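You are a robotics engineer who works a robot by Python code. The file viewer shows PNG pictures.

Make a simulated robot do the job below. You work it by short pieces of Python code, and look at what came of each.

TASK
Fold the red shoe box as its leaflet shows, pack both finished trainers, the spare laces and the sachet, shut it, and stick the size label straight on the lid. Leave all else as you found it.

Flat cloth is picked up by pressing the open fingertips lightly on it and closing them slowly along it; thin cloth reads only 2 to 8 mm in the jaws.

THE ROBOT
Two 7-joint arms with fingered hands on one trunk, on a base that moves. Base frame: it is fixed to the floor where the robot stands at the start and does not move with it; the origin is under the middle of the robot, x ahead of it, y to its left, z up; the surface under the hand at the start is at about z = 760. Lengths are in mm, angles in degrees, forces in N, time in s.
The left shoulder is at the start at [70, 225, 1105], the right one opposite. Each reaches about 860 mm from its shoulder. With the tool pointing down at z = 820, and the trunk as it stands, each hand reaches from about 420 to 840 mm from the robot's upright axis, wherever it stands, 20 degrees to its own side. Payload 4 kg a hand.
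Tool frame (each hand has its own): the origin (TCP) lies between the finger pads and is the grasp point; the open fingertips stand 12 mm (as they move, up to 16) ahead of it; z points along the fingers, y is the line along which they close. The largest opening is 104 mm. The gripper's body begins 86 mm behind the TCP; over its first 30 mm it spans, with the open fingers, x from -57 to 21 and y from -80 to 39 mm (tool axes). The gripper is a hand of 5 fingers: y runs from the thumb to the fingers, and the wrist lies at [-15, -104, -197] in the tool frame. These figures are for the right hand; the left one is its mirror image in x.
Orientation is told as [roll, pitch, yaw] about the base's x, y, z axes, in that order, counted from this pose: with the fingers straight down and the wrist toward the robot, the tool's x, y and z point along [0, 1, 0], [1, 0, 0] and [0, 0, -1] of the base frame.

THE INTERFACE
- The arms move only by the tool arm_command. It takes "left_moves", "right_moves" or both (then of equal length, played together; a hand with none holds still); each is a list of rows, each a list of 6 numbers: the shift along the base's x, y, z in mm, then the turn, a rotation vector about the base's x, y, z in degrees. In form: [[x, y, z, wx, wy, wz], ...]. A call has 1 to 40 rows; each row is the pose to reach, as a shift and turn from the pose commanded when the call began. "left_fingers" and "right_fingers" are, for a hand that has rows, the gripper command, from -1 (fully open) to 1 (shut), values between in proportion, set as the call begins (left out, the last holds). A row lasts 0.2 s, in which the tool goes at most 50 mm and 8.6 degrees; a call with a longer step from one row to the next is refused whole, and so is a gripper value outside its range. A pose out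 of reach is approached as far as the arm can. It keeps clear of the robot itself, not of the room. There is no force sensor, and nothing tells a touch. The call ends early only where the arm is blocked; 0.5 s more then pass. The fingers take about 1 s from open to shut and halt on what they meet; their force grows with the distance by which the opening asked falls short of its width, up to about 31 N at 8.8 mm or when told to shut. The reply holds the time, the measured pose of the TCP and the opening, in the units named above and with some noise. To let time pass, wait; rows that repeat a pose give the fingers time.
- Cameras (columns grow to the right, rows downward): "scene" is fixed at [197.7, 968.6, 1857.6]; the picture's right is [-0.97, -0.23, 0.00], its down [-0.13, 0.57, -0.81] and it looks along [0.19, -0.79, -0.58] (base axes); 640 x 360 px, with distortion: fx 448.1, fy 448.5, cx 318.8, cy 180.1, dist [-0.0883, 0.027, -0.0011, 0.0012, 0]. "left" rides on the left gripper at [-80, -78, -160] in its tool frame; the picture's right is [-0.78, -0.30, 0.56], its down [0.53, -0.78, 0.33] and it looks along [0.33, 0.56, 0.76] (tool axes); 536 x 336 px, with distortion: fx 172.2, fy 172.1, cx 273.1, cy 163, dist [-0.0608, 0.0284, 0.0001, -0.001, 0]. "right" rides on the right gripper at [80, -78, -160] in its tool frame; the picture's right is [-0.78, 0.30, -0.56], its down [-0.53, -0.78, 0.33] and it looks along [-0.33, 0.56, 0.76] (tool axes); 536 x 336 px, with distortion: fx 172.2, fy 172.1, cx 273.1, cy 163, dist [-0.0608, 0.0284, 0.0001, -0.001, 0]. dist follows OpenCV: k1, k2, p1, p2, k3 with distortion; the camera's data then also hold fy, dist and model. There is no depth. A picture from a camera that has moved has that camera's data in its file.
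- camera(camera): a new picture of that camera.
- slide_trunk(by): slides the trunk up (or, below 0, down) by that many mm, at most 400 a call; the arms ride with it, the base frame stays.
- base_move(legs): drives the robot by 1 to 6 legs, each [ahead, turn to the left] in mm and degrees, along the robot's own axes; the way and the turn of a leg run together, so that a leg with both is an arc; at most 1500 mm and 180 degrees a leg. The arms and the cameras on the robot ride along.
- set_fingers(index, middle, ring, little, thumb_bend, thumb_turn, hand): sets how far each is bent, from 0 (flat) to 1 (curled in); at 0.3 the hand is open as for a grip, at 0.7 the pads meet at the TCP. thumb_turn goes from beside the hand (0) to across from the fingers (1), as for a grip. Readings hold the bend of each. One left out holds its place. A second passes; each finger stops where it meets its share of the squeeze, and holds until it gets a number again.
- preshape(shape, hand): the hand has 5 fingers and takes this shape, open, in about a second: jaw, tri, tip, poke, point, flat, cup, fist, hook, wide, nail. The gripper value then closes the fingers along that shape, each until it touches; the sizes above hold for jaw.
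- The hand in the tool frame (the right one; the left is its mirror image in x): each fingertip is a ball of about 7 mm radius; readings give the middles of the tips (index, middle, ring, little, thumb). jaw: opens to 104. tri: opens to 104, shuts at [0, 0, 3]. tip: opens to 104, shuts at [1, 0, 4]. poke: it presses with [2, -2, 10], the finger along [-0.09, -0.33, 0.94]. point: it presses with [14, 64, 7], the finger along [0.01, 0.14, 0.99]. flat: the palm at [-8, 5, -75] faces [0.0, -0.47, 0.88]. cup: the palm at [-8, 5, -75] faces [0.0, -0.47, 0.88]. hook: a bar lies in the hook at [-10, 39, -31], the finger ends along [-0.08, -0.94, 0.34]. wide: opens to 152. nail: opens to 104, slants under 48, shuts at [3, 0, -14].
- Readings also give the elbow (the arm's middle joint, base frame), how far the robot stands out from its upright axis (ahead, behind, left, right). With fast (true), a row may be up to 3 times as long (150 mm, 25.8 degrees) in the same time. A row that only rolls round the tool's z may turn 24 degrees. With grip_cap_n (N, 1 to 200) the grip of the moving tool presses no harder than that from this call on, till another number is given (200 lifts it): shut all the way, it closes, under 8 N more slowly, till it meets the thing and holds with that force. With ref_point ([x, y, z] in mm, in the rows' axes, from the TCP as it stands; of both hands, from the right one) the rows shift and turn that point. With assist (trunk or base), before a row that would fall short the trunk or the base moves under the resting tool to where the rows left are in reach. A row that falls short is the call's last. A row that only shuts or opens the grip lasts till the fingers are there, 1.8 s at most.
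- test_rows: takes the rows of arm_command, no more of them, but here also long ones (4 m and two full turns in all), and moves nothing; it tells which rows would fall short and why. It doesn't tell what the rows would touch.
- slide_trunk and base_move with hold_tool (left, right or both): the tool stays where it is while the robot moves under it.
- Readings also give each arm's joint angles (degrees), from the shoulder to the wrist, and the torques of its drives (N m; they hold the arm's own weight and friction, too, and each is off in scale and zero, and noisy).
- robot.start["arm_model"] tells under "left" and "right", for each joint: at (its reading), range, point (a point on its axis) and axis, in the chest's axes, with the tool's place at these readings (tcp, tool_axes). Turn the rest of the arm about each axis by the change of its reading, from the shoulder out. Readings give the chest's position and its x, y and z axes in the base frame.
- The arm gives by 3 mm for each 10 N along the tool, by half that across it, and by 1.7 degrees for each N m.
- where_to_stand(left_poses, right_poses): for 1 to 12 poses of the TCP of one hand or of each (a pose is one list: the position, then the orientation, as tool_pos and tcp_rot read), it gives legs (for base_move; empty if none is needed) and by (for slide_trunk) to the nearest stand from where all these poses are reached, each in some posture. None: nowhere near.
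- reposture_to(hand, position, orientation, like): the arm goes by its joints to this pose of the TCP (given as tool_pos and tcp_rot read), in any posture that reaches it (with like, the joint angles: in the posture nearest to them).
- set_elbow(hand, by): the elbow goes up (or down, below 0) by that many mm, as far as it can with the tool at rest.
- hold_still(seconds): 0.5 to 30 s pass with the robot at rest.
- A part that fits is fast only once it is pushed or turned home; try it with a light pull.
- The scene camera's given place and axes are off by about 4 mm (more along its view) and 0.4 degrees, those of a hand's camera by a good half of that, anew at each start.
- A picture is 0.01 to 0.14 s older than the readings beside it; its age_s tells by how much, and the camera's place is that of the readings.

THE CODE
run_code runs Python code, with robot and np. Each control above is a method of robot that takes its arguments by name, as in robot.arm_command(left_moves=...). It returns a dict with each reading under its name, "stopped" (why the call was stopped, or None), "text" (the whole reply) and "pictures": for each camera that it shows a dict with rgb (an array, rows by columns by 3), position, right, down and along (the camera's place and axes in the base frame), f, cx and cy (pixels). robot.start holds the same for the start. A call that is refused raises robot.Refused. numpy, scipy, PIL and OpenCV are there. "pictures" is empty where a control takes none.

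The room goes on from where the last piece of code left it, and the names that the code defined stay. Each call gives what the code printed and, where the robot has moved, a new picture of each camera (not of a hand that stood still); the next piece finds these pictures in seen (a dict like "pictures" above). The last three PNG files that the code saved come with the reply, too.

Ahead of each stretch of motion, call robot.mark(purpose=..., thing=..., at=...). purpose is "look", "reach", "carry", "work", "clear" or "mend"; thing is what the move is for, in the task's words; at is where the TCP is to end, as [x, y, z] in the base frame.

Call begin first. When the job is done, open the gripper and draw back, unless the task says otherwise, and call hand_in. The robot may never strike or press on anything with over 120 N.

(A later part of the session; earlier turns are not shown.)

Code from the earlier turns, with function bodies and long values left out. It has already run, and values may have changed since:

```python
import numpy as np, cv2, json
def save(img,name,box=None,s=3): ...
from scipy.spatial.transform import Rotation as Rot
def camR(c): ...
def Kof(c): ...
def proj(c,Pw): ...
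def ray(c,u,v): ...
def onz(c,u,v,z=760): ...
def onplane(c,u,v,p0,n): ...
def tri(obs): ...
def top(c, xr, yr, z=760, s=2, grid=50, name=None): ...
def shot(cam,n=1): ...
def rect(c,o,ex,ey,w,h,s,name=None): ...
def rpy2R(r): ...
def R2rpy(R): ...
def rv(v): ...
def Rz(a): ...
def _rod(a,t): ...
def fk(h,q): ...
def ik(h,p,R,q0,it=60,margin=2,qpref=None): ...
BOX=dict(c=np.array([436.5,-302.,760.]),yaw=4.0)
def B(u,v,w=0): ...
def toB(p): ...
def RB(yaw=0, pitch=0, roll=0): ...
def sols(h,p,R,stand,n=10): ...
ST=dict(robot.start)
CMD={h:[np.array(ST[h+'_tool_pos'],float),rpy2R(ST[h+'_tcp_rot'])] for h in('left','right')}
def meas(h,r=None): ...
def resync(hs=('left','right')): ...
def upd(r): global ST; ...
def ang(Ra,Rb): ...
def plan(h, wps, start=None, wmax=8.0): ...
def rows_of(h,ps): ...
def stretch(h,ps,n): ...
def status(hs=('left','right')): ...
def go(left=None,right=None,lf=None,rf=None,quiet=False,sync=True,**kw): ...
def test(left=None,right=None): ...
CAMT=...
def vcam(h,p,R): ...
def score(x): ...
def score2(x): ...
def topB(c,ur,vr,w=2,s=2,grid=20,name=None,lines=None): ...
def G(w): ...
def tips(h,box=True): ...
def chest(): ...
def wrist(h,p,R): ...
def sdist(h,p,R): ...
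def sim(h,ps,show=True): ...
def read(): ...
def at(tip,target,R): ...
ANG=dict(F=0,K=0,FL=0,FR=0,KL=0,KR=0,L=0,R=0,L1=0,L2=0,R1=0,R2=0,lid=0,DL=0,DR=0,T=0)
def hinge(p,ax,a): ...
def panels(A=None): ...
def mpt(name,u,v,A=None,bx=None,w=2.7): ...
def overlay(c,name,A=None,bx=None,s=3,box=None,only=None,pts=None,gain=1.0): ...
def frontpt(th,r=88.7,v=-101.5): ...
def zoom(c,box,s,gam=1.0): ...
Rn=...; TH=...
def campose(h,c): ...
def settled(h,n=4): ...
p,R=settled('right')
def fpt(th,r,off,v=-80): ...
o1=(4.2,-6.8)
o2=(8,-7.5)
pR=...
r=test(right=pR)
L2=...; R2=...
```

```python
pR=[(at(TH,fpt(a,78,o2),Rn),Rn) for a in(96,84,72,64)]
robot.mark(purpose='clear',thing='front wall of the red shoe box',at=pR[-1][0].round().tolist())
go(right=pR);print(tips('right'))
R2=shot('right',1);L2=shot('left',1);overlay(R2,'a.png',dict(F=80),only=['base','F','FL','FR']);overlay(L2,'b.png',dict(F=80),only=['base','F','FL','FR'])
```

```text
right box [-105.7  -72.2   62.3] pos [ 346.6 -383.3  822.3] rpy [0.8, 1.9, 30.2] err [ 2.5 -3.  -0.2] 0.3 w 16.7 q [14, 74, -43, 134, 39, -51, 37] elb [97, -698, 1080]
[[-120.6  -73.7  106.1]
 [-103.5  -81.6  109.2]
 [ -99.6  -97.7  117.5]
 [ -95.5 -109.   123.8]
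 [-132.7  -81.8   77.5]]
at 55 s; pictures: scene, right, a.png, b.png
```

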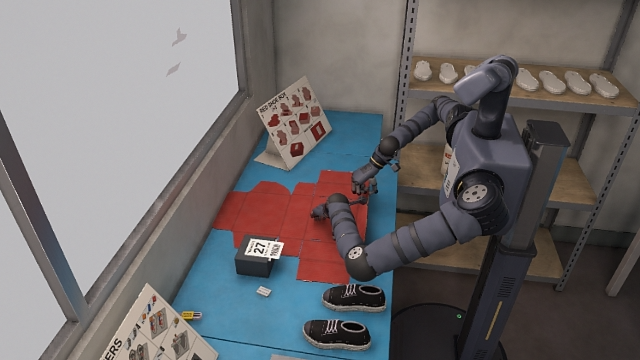

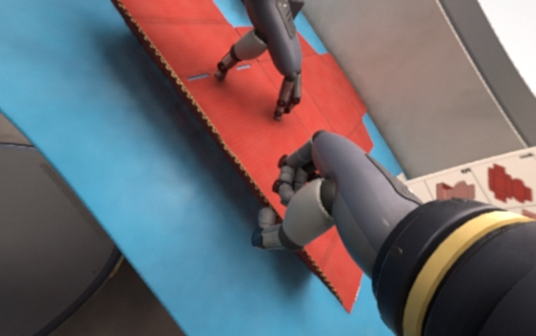

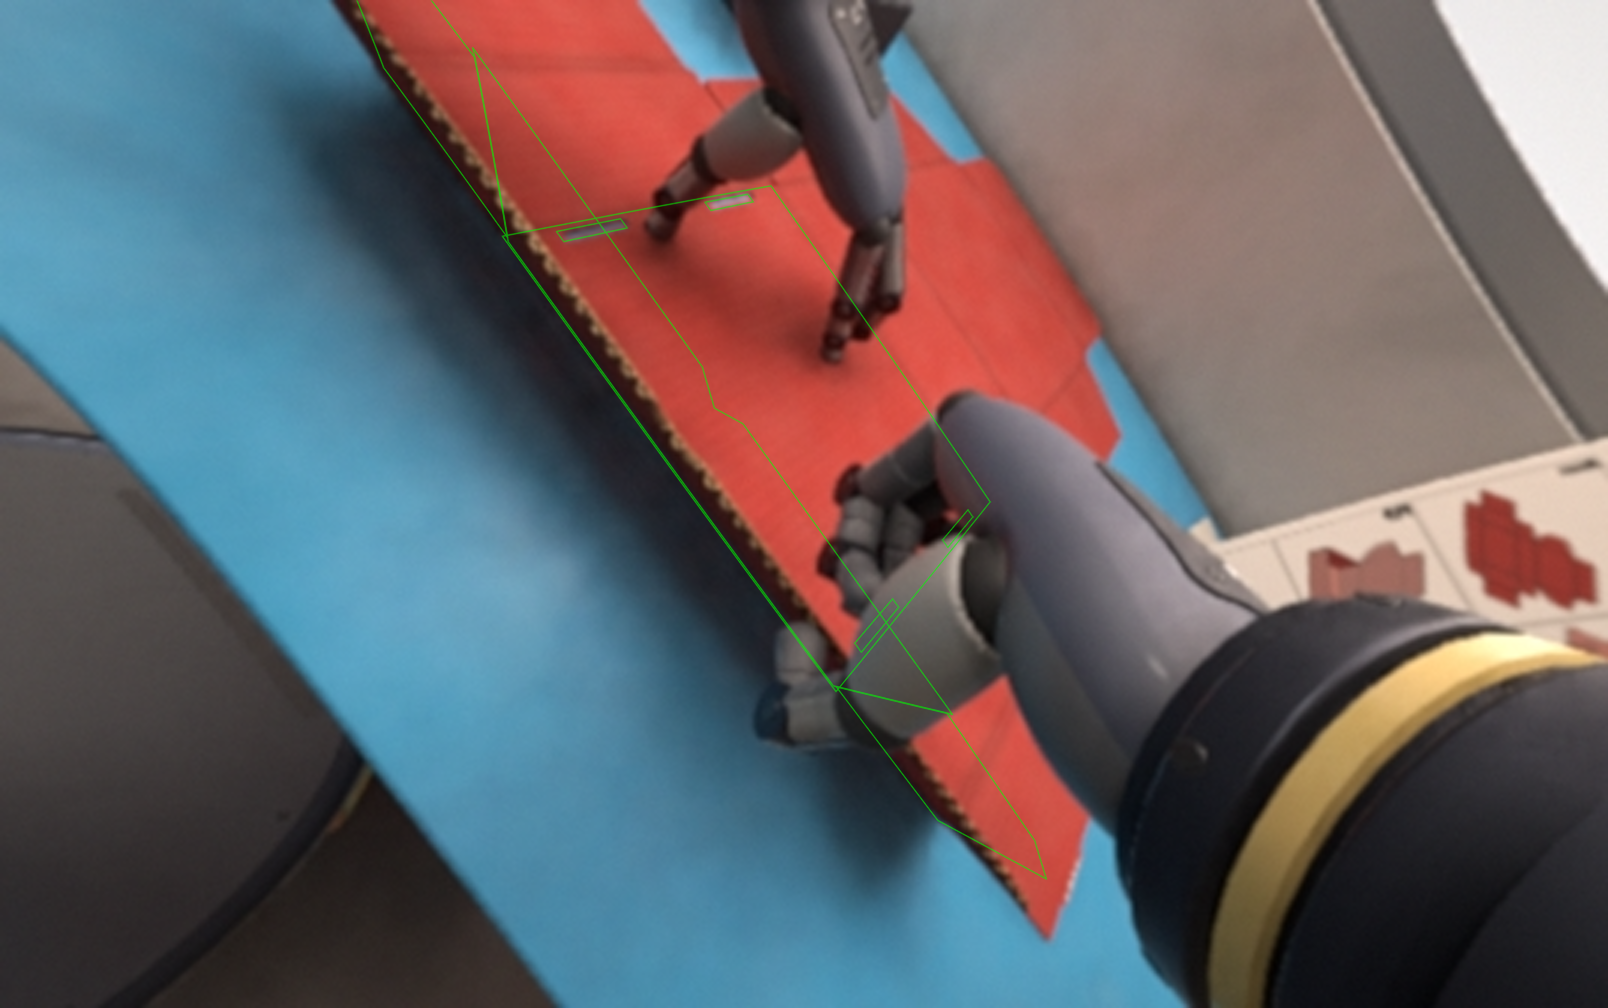

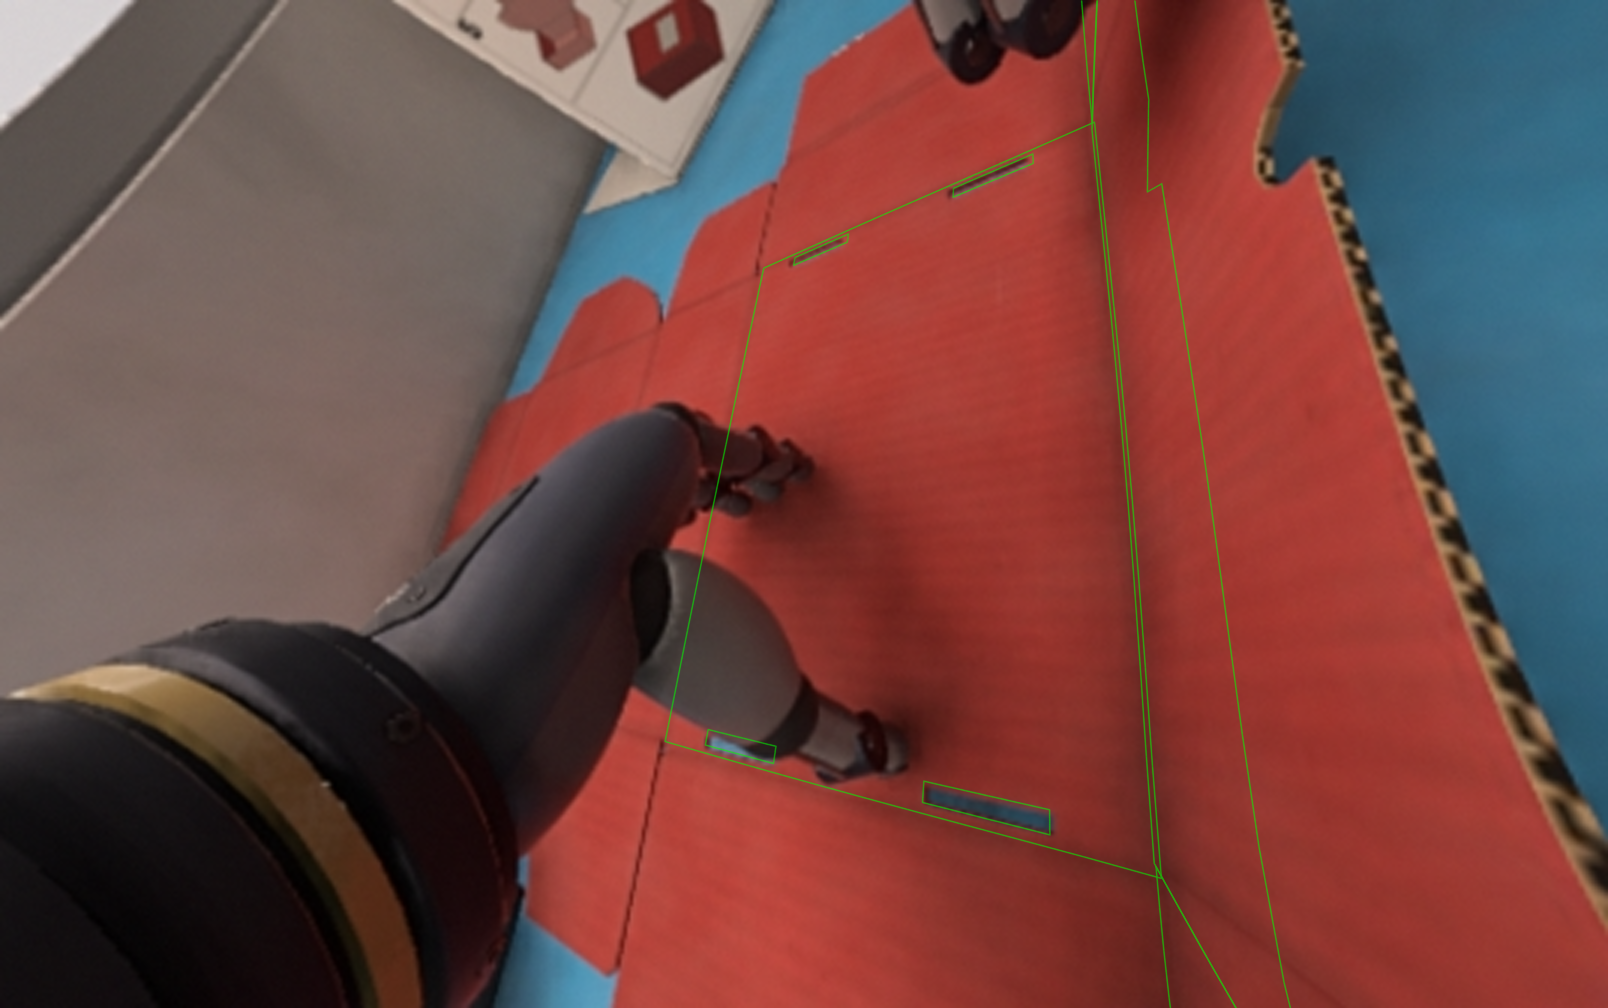

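```python
from scipy.optimize import least_squares
def fit(obs,free,A=None,bx=None,show=True):
    # obs: (cam,panel,u,v,w,px,py) point; or (cam,panel,(u0,v0,u1,v1),None,w,px,py) pixel on that edge
    A0={**ANG,**(A or {})};b0=bx or BOX
    def unpack(x):
        A1=dict(A0);b=dict(c=b0['c'].copy(),yaw=b0['yaw'])
        for k,val in zip(free,x):
            if k=='u': b['c']=b['c']+Rz(b0['yaw'])@np.array([val,0,0])
            elif k=='v': b['c']=b['c']+Rz(b0['yaw'])@np.array([0,val,0])
            elif k=='w': b['c']=b['c']+np.array([0,0,val])
            elif k=='yaw': b['yaw']+=val
            else: A1[k]=val
        return A1,b
    def f(x):
        A1,b=unpack(x);pn=panels(A1);o=[]
        W=lambda n,u,v,w:b['c']+Rz(b['yaw'])@(pn[n][0]@np.array([u,v,w,1]))[:3]
        for c,n,u,v,w,px,py in obs:
            if v is None:
                a=W(n,u[0],u[1],w)-c['position'];d=W(n,u[2],u[3],w)-c['position'];nn=np.cross(a,d);nn/=np.linalg.norm(nn);o.append(nn@ray(c,px,py)*c['f'])
            else: o+=list(np.nan_to_num(proj(c,W(n,u,v,w))-[px,py],nan=500))
        return np.array(o)
    s=least_squares(f,[0 if k in('u','v','w','yaw') else A0[k] for k in free]);
    if show: print(dict(zip(free,s.x.round(1).tolist())),'res',s.fun.round(1))
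    return unpack(s.x)
def px(x,y,s=3,o=(0,0)): return ((x+.5)/s-.5+o[0],(y+.5)/s-.5+o[1])
fit([(L2,'F',-183,11,2.7,*px(1311,160)),(L2,'F',-183,-11,2.7,*px(1283,57)),(L2,'F',(-183,0,-183,130),None,2.7,*px(1500,700))],['F'],dict(F=70))
fit([(R2,'FR',-165,-218,1.4,*px(1048,938))],['F'],dict(F=70));
print(ST['right_joint torques'])
```

```text
{'F': 67.2} res [ 0.2 -1.4  1.4  2.6 -2. ]
{'F': 68.0} res [-9.  -7.4]
[6.67, 7.64, 8.2, 2.93, -0.21, 0.68, -0.04]
at 55 s; pictures: none, as the robot has not moved
```

```python
def fpc(th,r=84,v=-80,d=8.4):
    t=np.radians(th);return B(-92-r*np.cos(t)-d*np.sin(t),v,1.4+r*np.sin(t)-d*np.cos(t))
pR=[(at(TH,fpc(a,82),Rn),Rn) for a in(55,42)]
print([round(sdist('right',*a)) for a in pR])
robot.mark(purpose='clear',thing='front wall of the red shoe box',at=pR[-1][0].round().tolist())
go(right=pR);print(tips('right'))
R2=shot('right',1);L2=shot('left',1);overlay(R2,'a.png',dict(F=50),only=['base','F','FL','FR']);overlay(L2,'b.png',dict(F=50),only=['base','F','FL','FR'])
```

```text
[288, 288]
right box [-131.8  -71.3   33.8] pos [ 320.5 -384.8  793.8] rpy [0.9, 1.9, 30.3] err [ 0.8 -2.   0.3] 0.2 w 16.6 q [7, 75, -45, 134, 30, -46, 41] elb [82, -699, 1080]
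[[-146.7  -72.8   77.6]
 [-129.6  -80.7   80.6]
 [-125.6  -96.8   89. ]
 [-121.6 -108.1   95.3]
 [-158.   -80.7   49.9]]
at 57 s; pictures: scene, right, a.png, b.png
```

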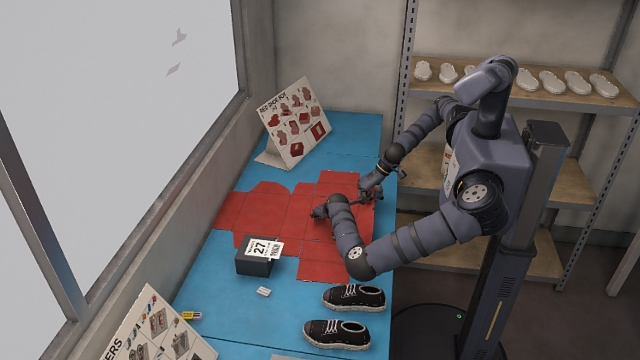

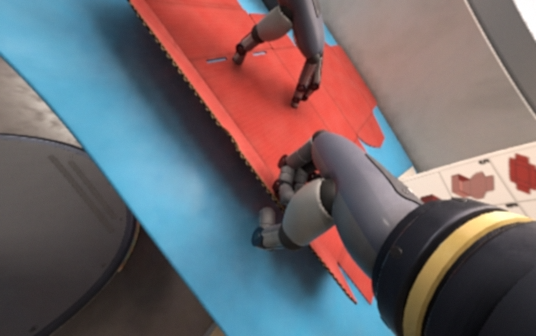

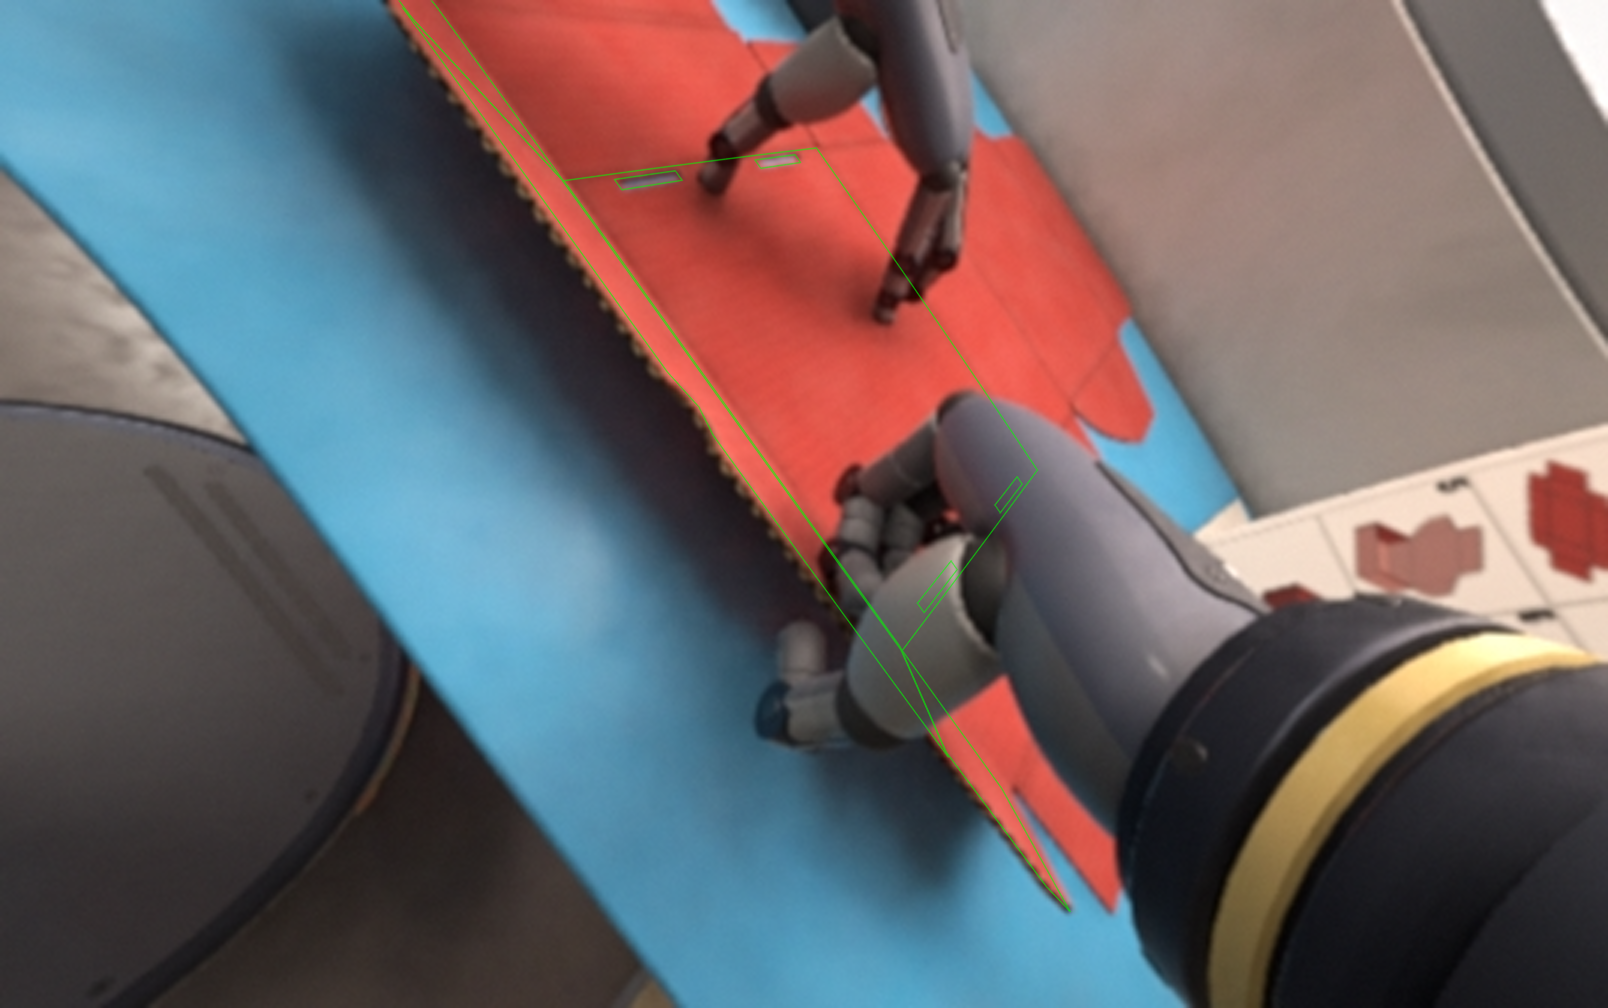

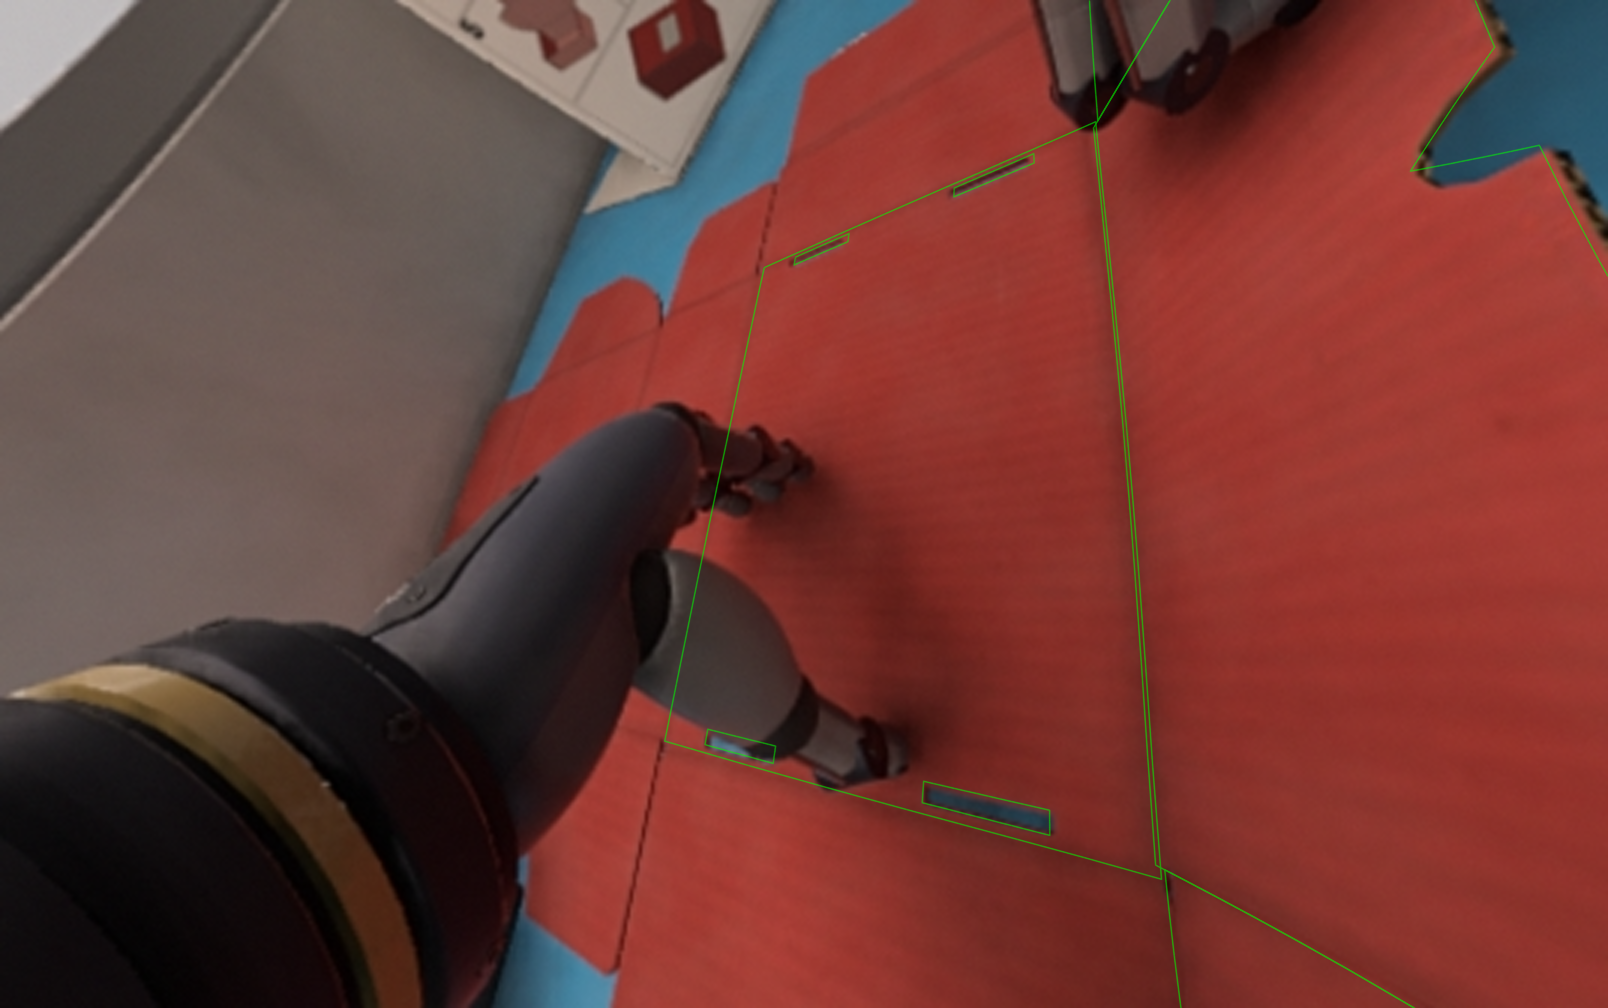

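```python
RL=RB(-87,1.2)
p0=CMD['left'][0]
pL=plan('left',[(p0+[0,0,12],None,12),(B(12,62,20),RL,10)])
pR=[(at(TH,fpc(a,81),Rn),Rn) for a in(50,58,66)]
robot.mark(purpose='reach',thing='bottom of the red shoe box',at=B(12,62,12).round().tolist())
go(pL,pR);print(tips('left'))
```

```text
left box [12.2 60.5 21.1] pos [ 451.4 -240.   781.1] rpy [0.1, -1.2, -81.5] err [ 0.2 -1.5  1.1] 0.1 w 101.1 q [63, 12, -87, 77, 81, -46, -27] elb [290, 132, 1029]
right box [-106.2  -70.9   55.3] pos [ 346.  -382.   815.3] rpy [0.9, 1.9, 30.3] err [ 0.5 -1.6 -0.2] 0.2 w 16.6 q [15, 74, -46, 133, 38, -50, 37] elb [96, -694, 1080]
[[  9.2   2.5  18.2]
 [ 26.4   1.6  18.4]
 [ 43.3   2.1  23. ]
 [ 58.1   6.2  42.2]
 [  8.4 120.1  17.5]]
at 59 s; pictures: scene, right, left
```

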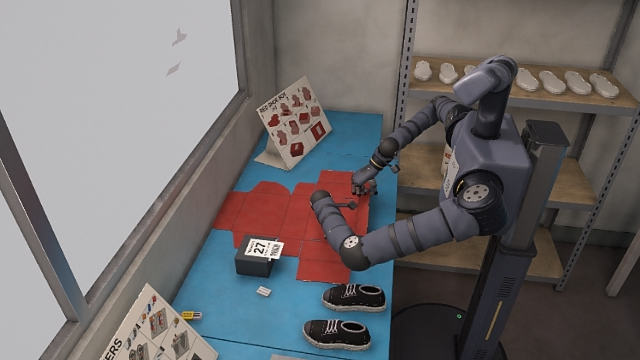

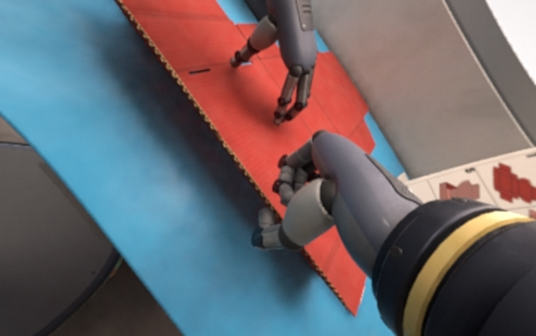

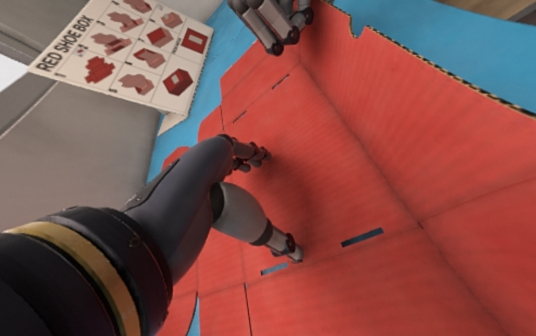

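```python
L2=seen['left'];overlay(L2,'a.png',dict(F=66),only=['base','F','FL','FR','L','R'])
pL=plan('left',[(B(12,60,13),RL,7),(B(12,60,7.5),RL,3)])
go(pL);print(tips('left'))
R2=shot('right',1);L2=shot('left',1);overlay(R2,'b.png',dict(F=66),only=['base','F','FL','FR']);overlay(L2,'c.png',dict(F=66),only=['base','F','FL','FR'])
```

```text
left box [12.9 60.2 14. ] pos [ 452.1 -240.2  774. ] rpy [0.2, -1.3, -81.3] err [0.9 0.2 6.5] 0.3 w 102.2 q [62, 11, -87, 75, 81, -45, -28] elb [287, 128, 1025]
[[ 10.1   2.3  11.2]
 [ 27.3   1.3  11.4]
 [ 44.1   2.   16.1]
 [ 59.    6.2  35.2]
 [  9.7 120.2  11.9]]
at 61 s; pictures: scene, left, a.png, b.png, c.png
```

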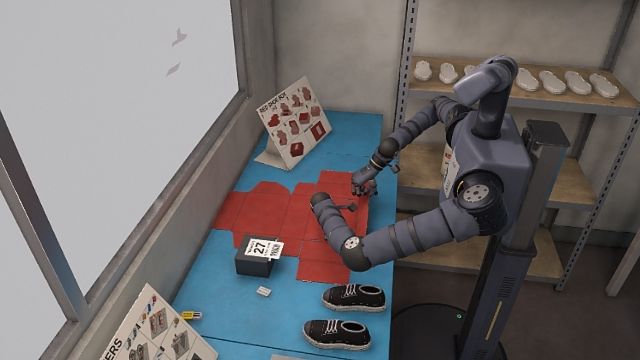

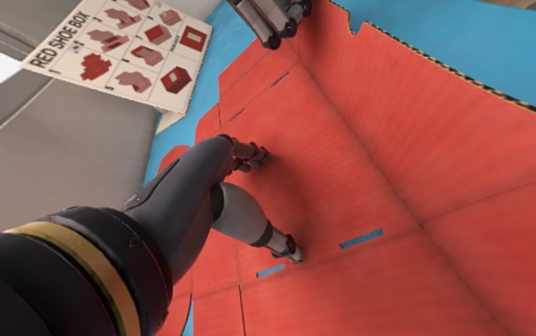

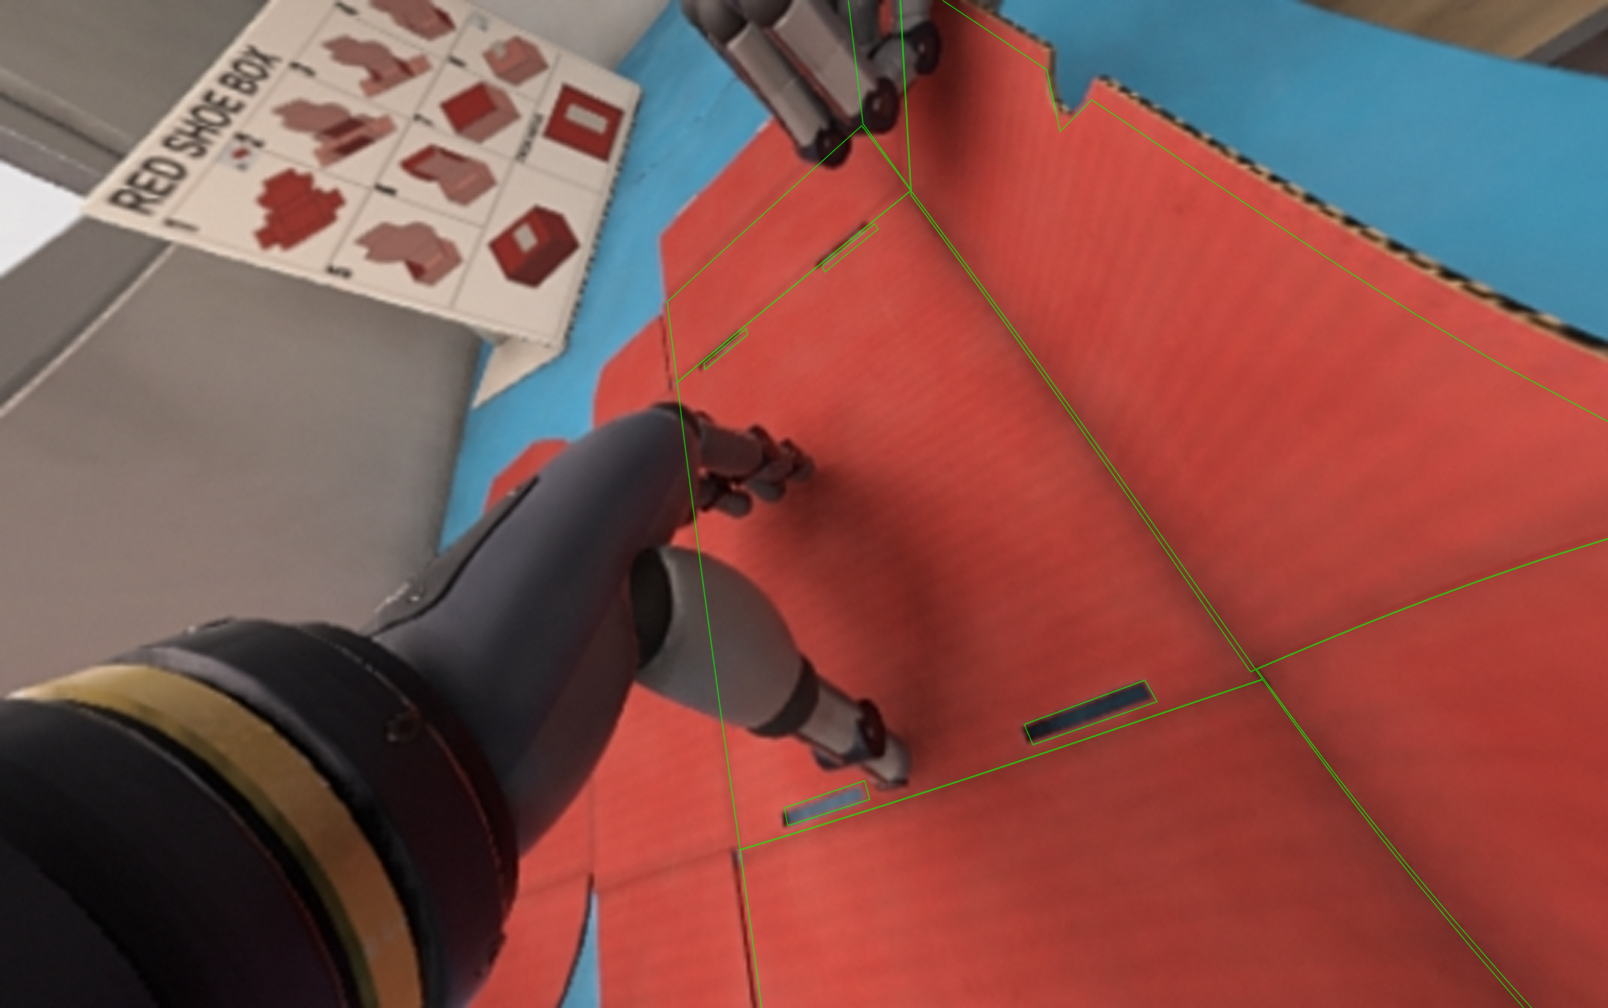

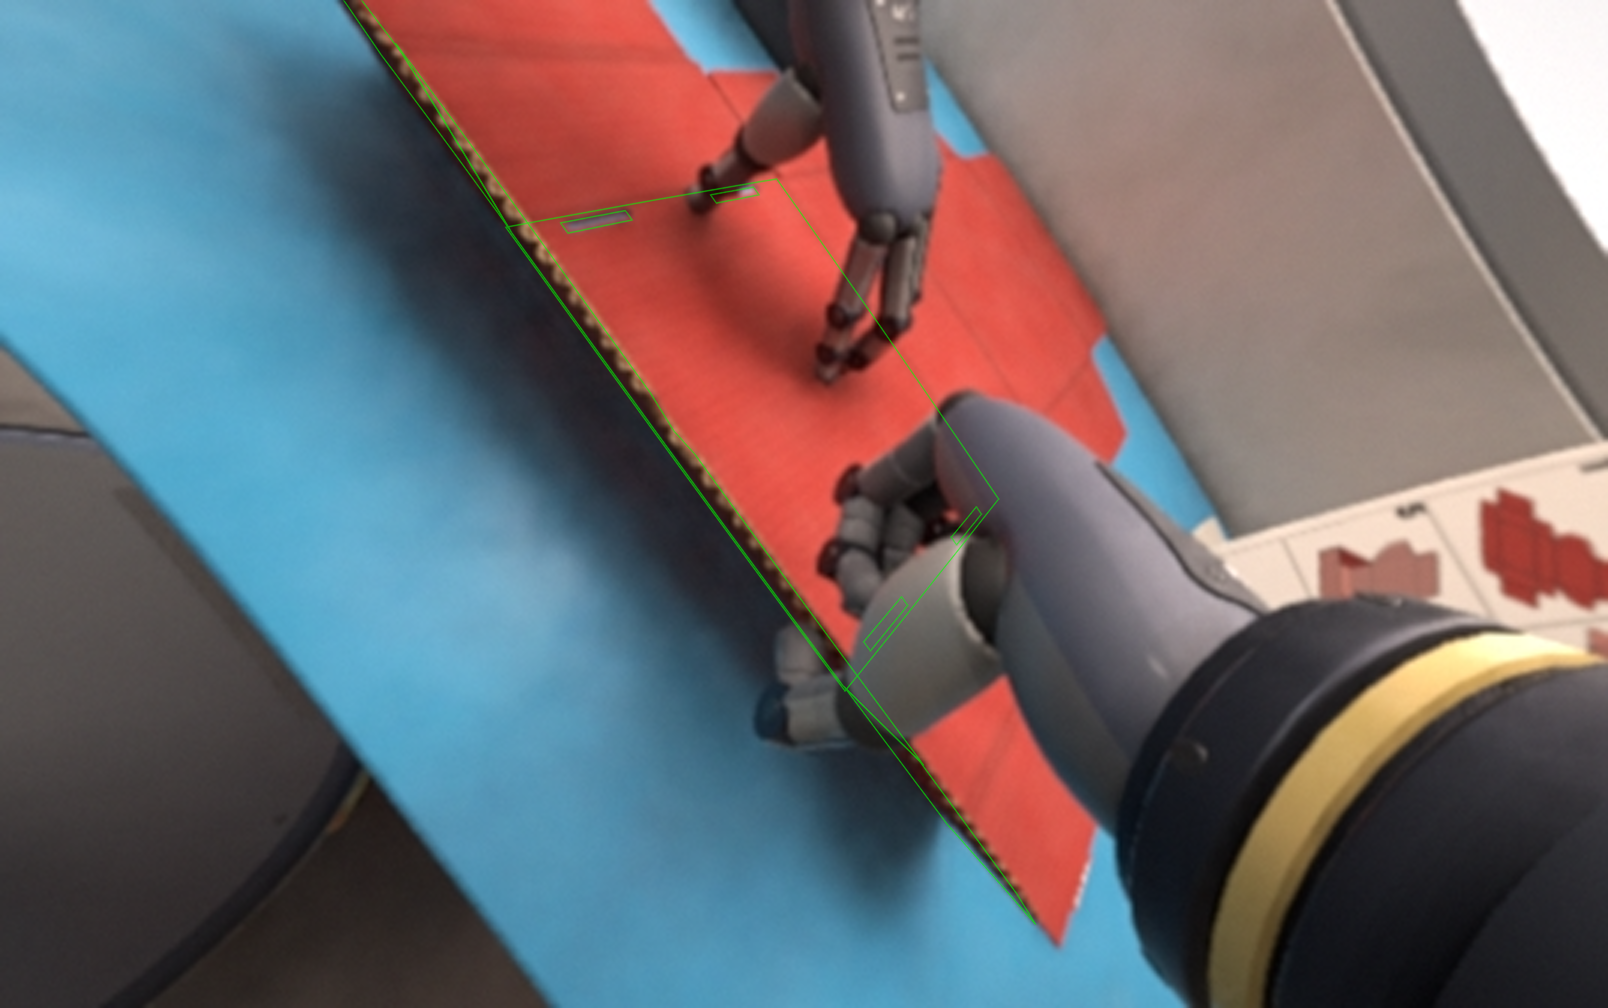

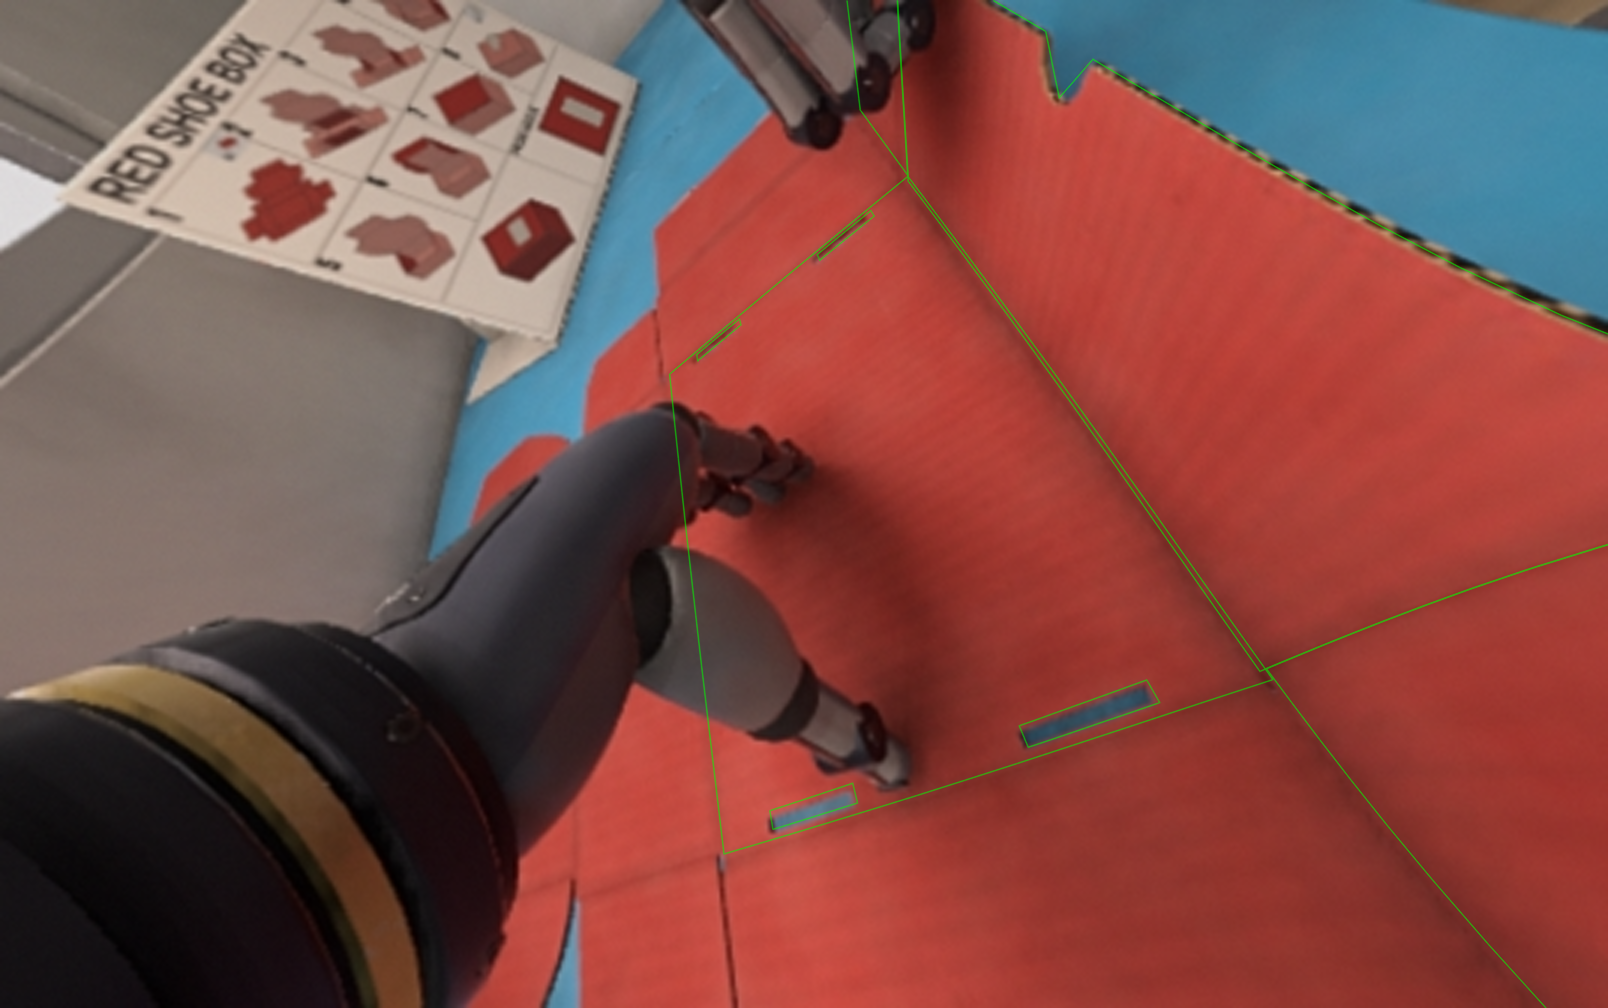

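```python
o2=(8.5,-7.5)
pR=[(at(TH,fpt(a,r_,o2),Rn),Rn) for a,r_ in((78,77),(92,77),(106,77),(118,77),(128,77),(135,77),(136,77))]
robot.mark(purpose='work',thing='front wall of the red shoe box',at=pR[-1][0].round().tolist())
go(right=pR);print(tips('right'))
R2=shot('right',1);L2=shot('left',1);overlay(R2,'a.png',dict(F=136),only=['base','F','FL','FR']);overlay(L2,'b.png',dict(F=136),only=['base','F','FL','FR'])
pR=[(at(TH,fpt(a,r_,o2),Rn),Rn) for a,r_ in((124,77),(108,77),(92,77),(78,78),(68,79))]
robot.mark(purpose='clear',thing='front wall of the red shoe box',at=pR[-1][0].round().tolist())
go(right=pR);print(tips('right'))
R3=shot('right',1);L3=shot('left',1);overlay(L3,'c.png',dict(F=80),only=['base','F','FL','FR'])
```

```text
right box [-19.7 -71.   47.9] pos [ 432.1 -373.9  807.9] rpy [0.9, 2.0, 30.1] err [-0.5 -1.7  2. ] 0.4 w 16.6 q [26, 61, -47, 117, 47, -55, 24] elb [145, -661, 1029]
[[ -34.5  -72.5   91.7]
 [ -17.4  -80.5   94.7]
 [ -13.5  -96.5  103.1]
 [  -9.5 -107.9  109.4]
 [ -46.9  -79.8   64.2]]
right box [-102.3  -70.8   69. ] pos [ 349.9 -381.5  829. ] rpy [1.0, 1.8, 30.2] err [ 1.9 -1.5  3.4] 0.3 w 16.6 q [16, 74, -44, 134, 40, -51, 36] elb [100, -696, 1082]
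[[-117.2  -72.4  112.8]
 [-100.1  -80.4  115.8]
 [ -96.1  -96.4  124.1]
 [ -92.1 -107.8  130.4]
 [-128.6  -80.4   85.8]]
at 65 s; pictures: scene, right, left, a.png, b.png, c.png
```

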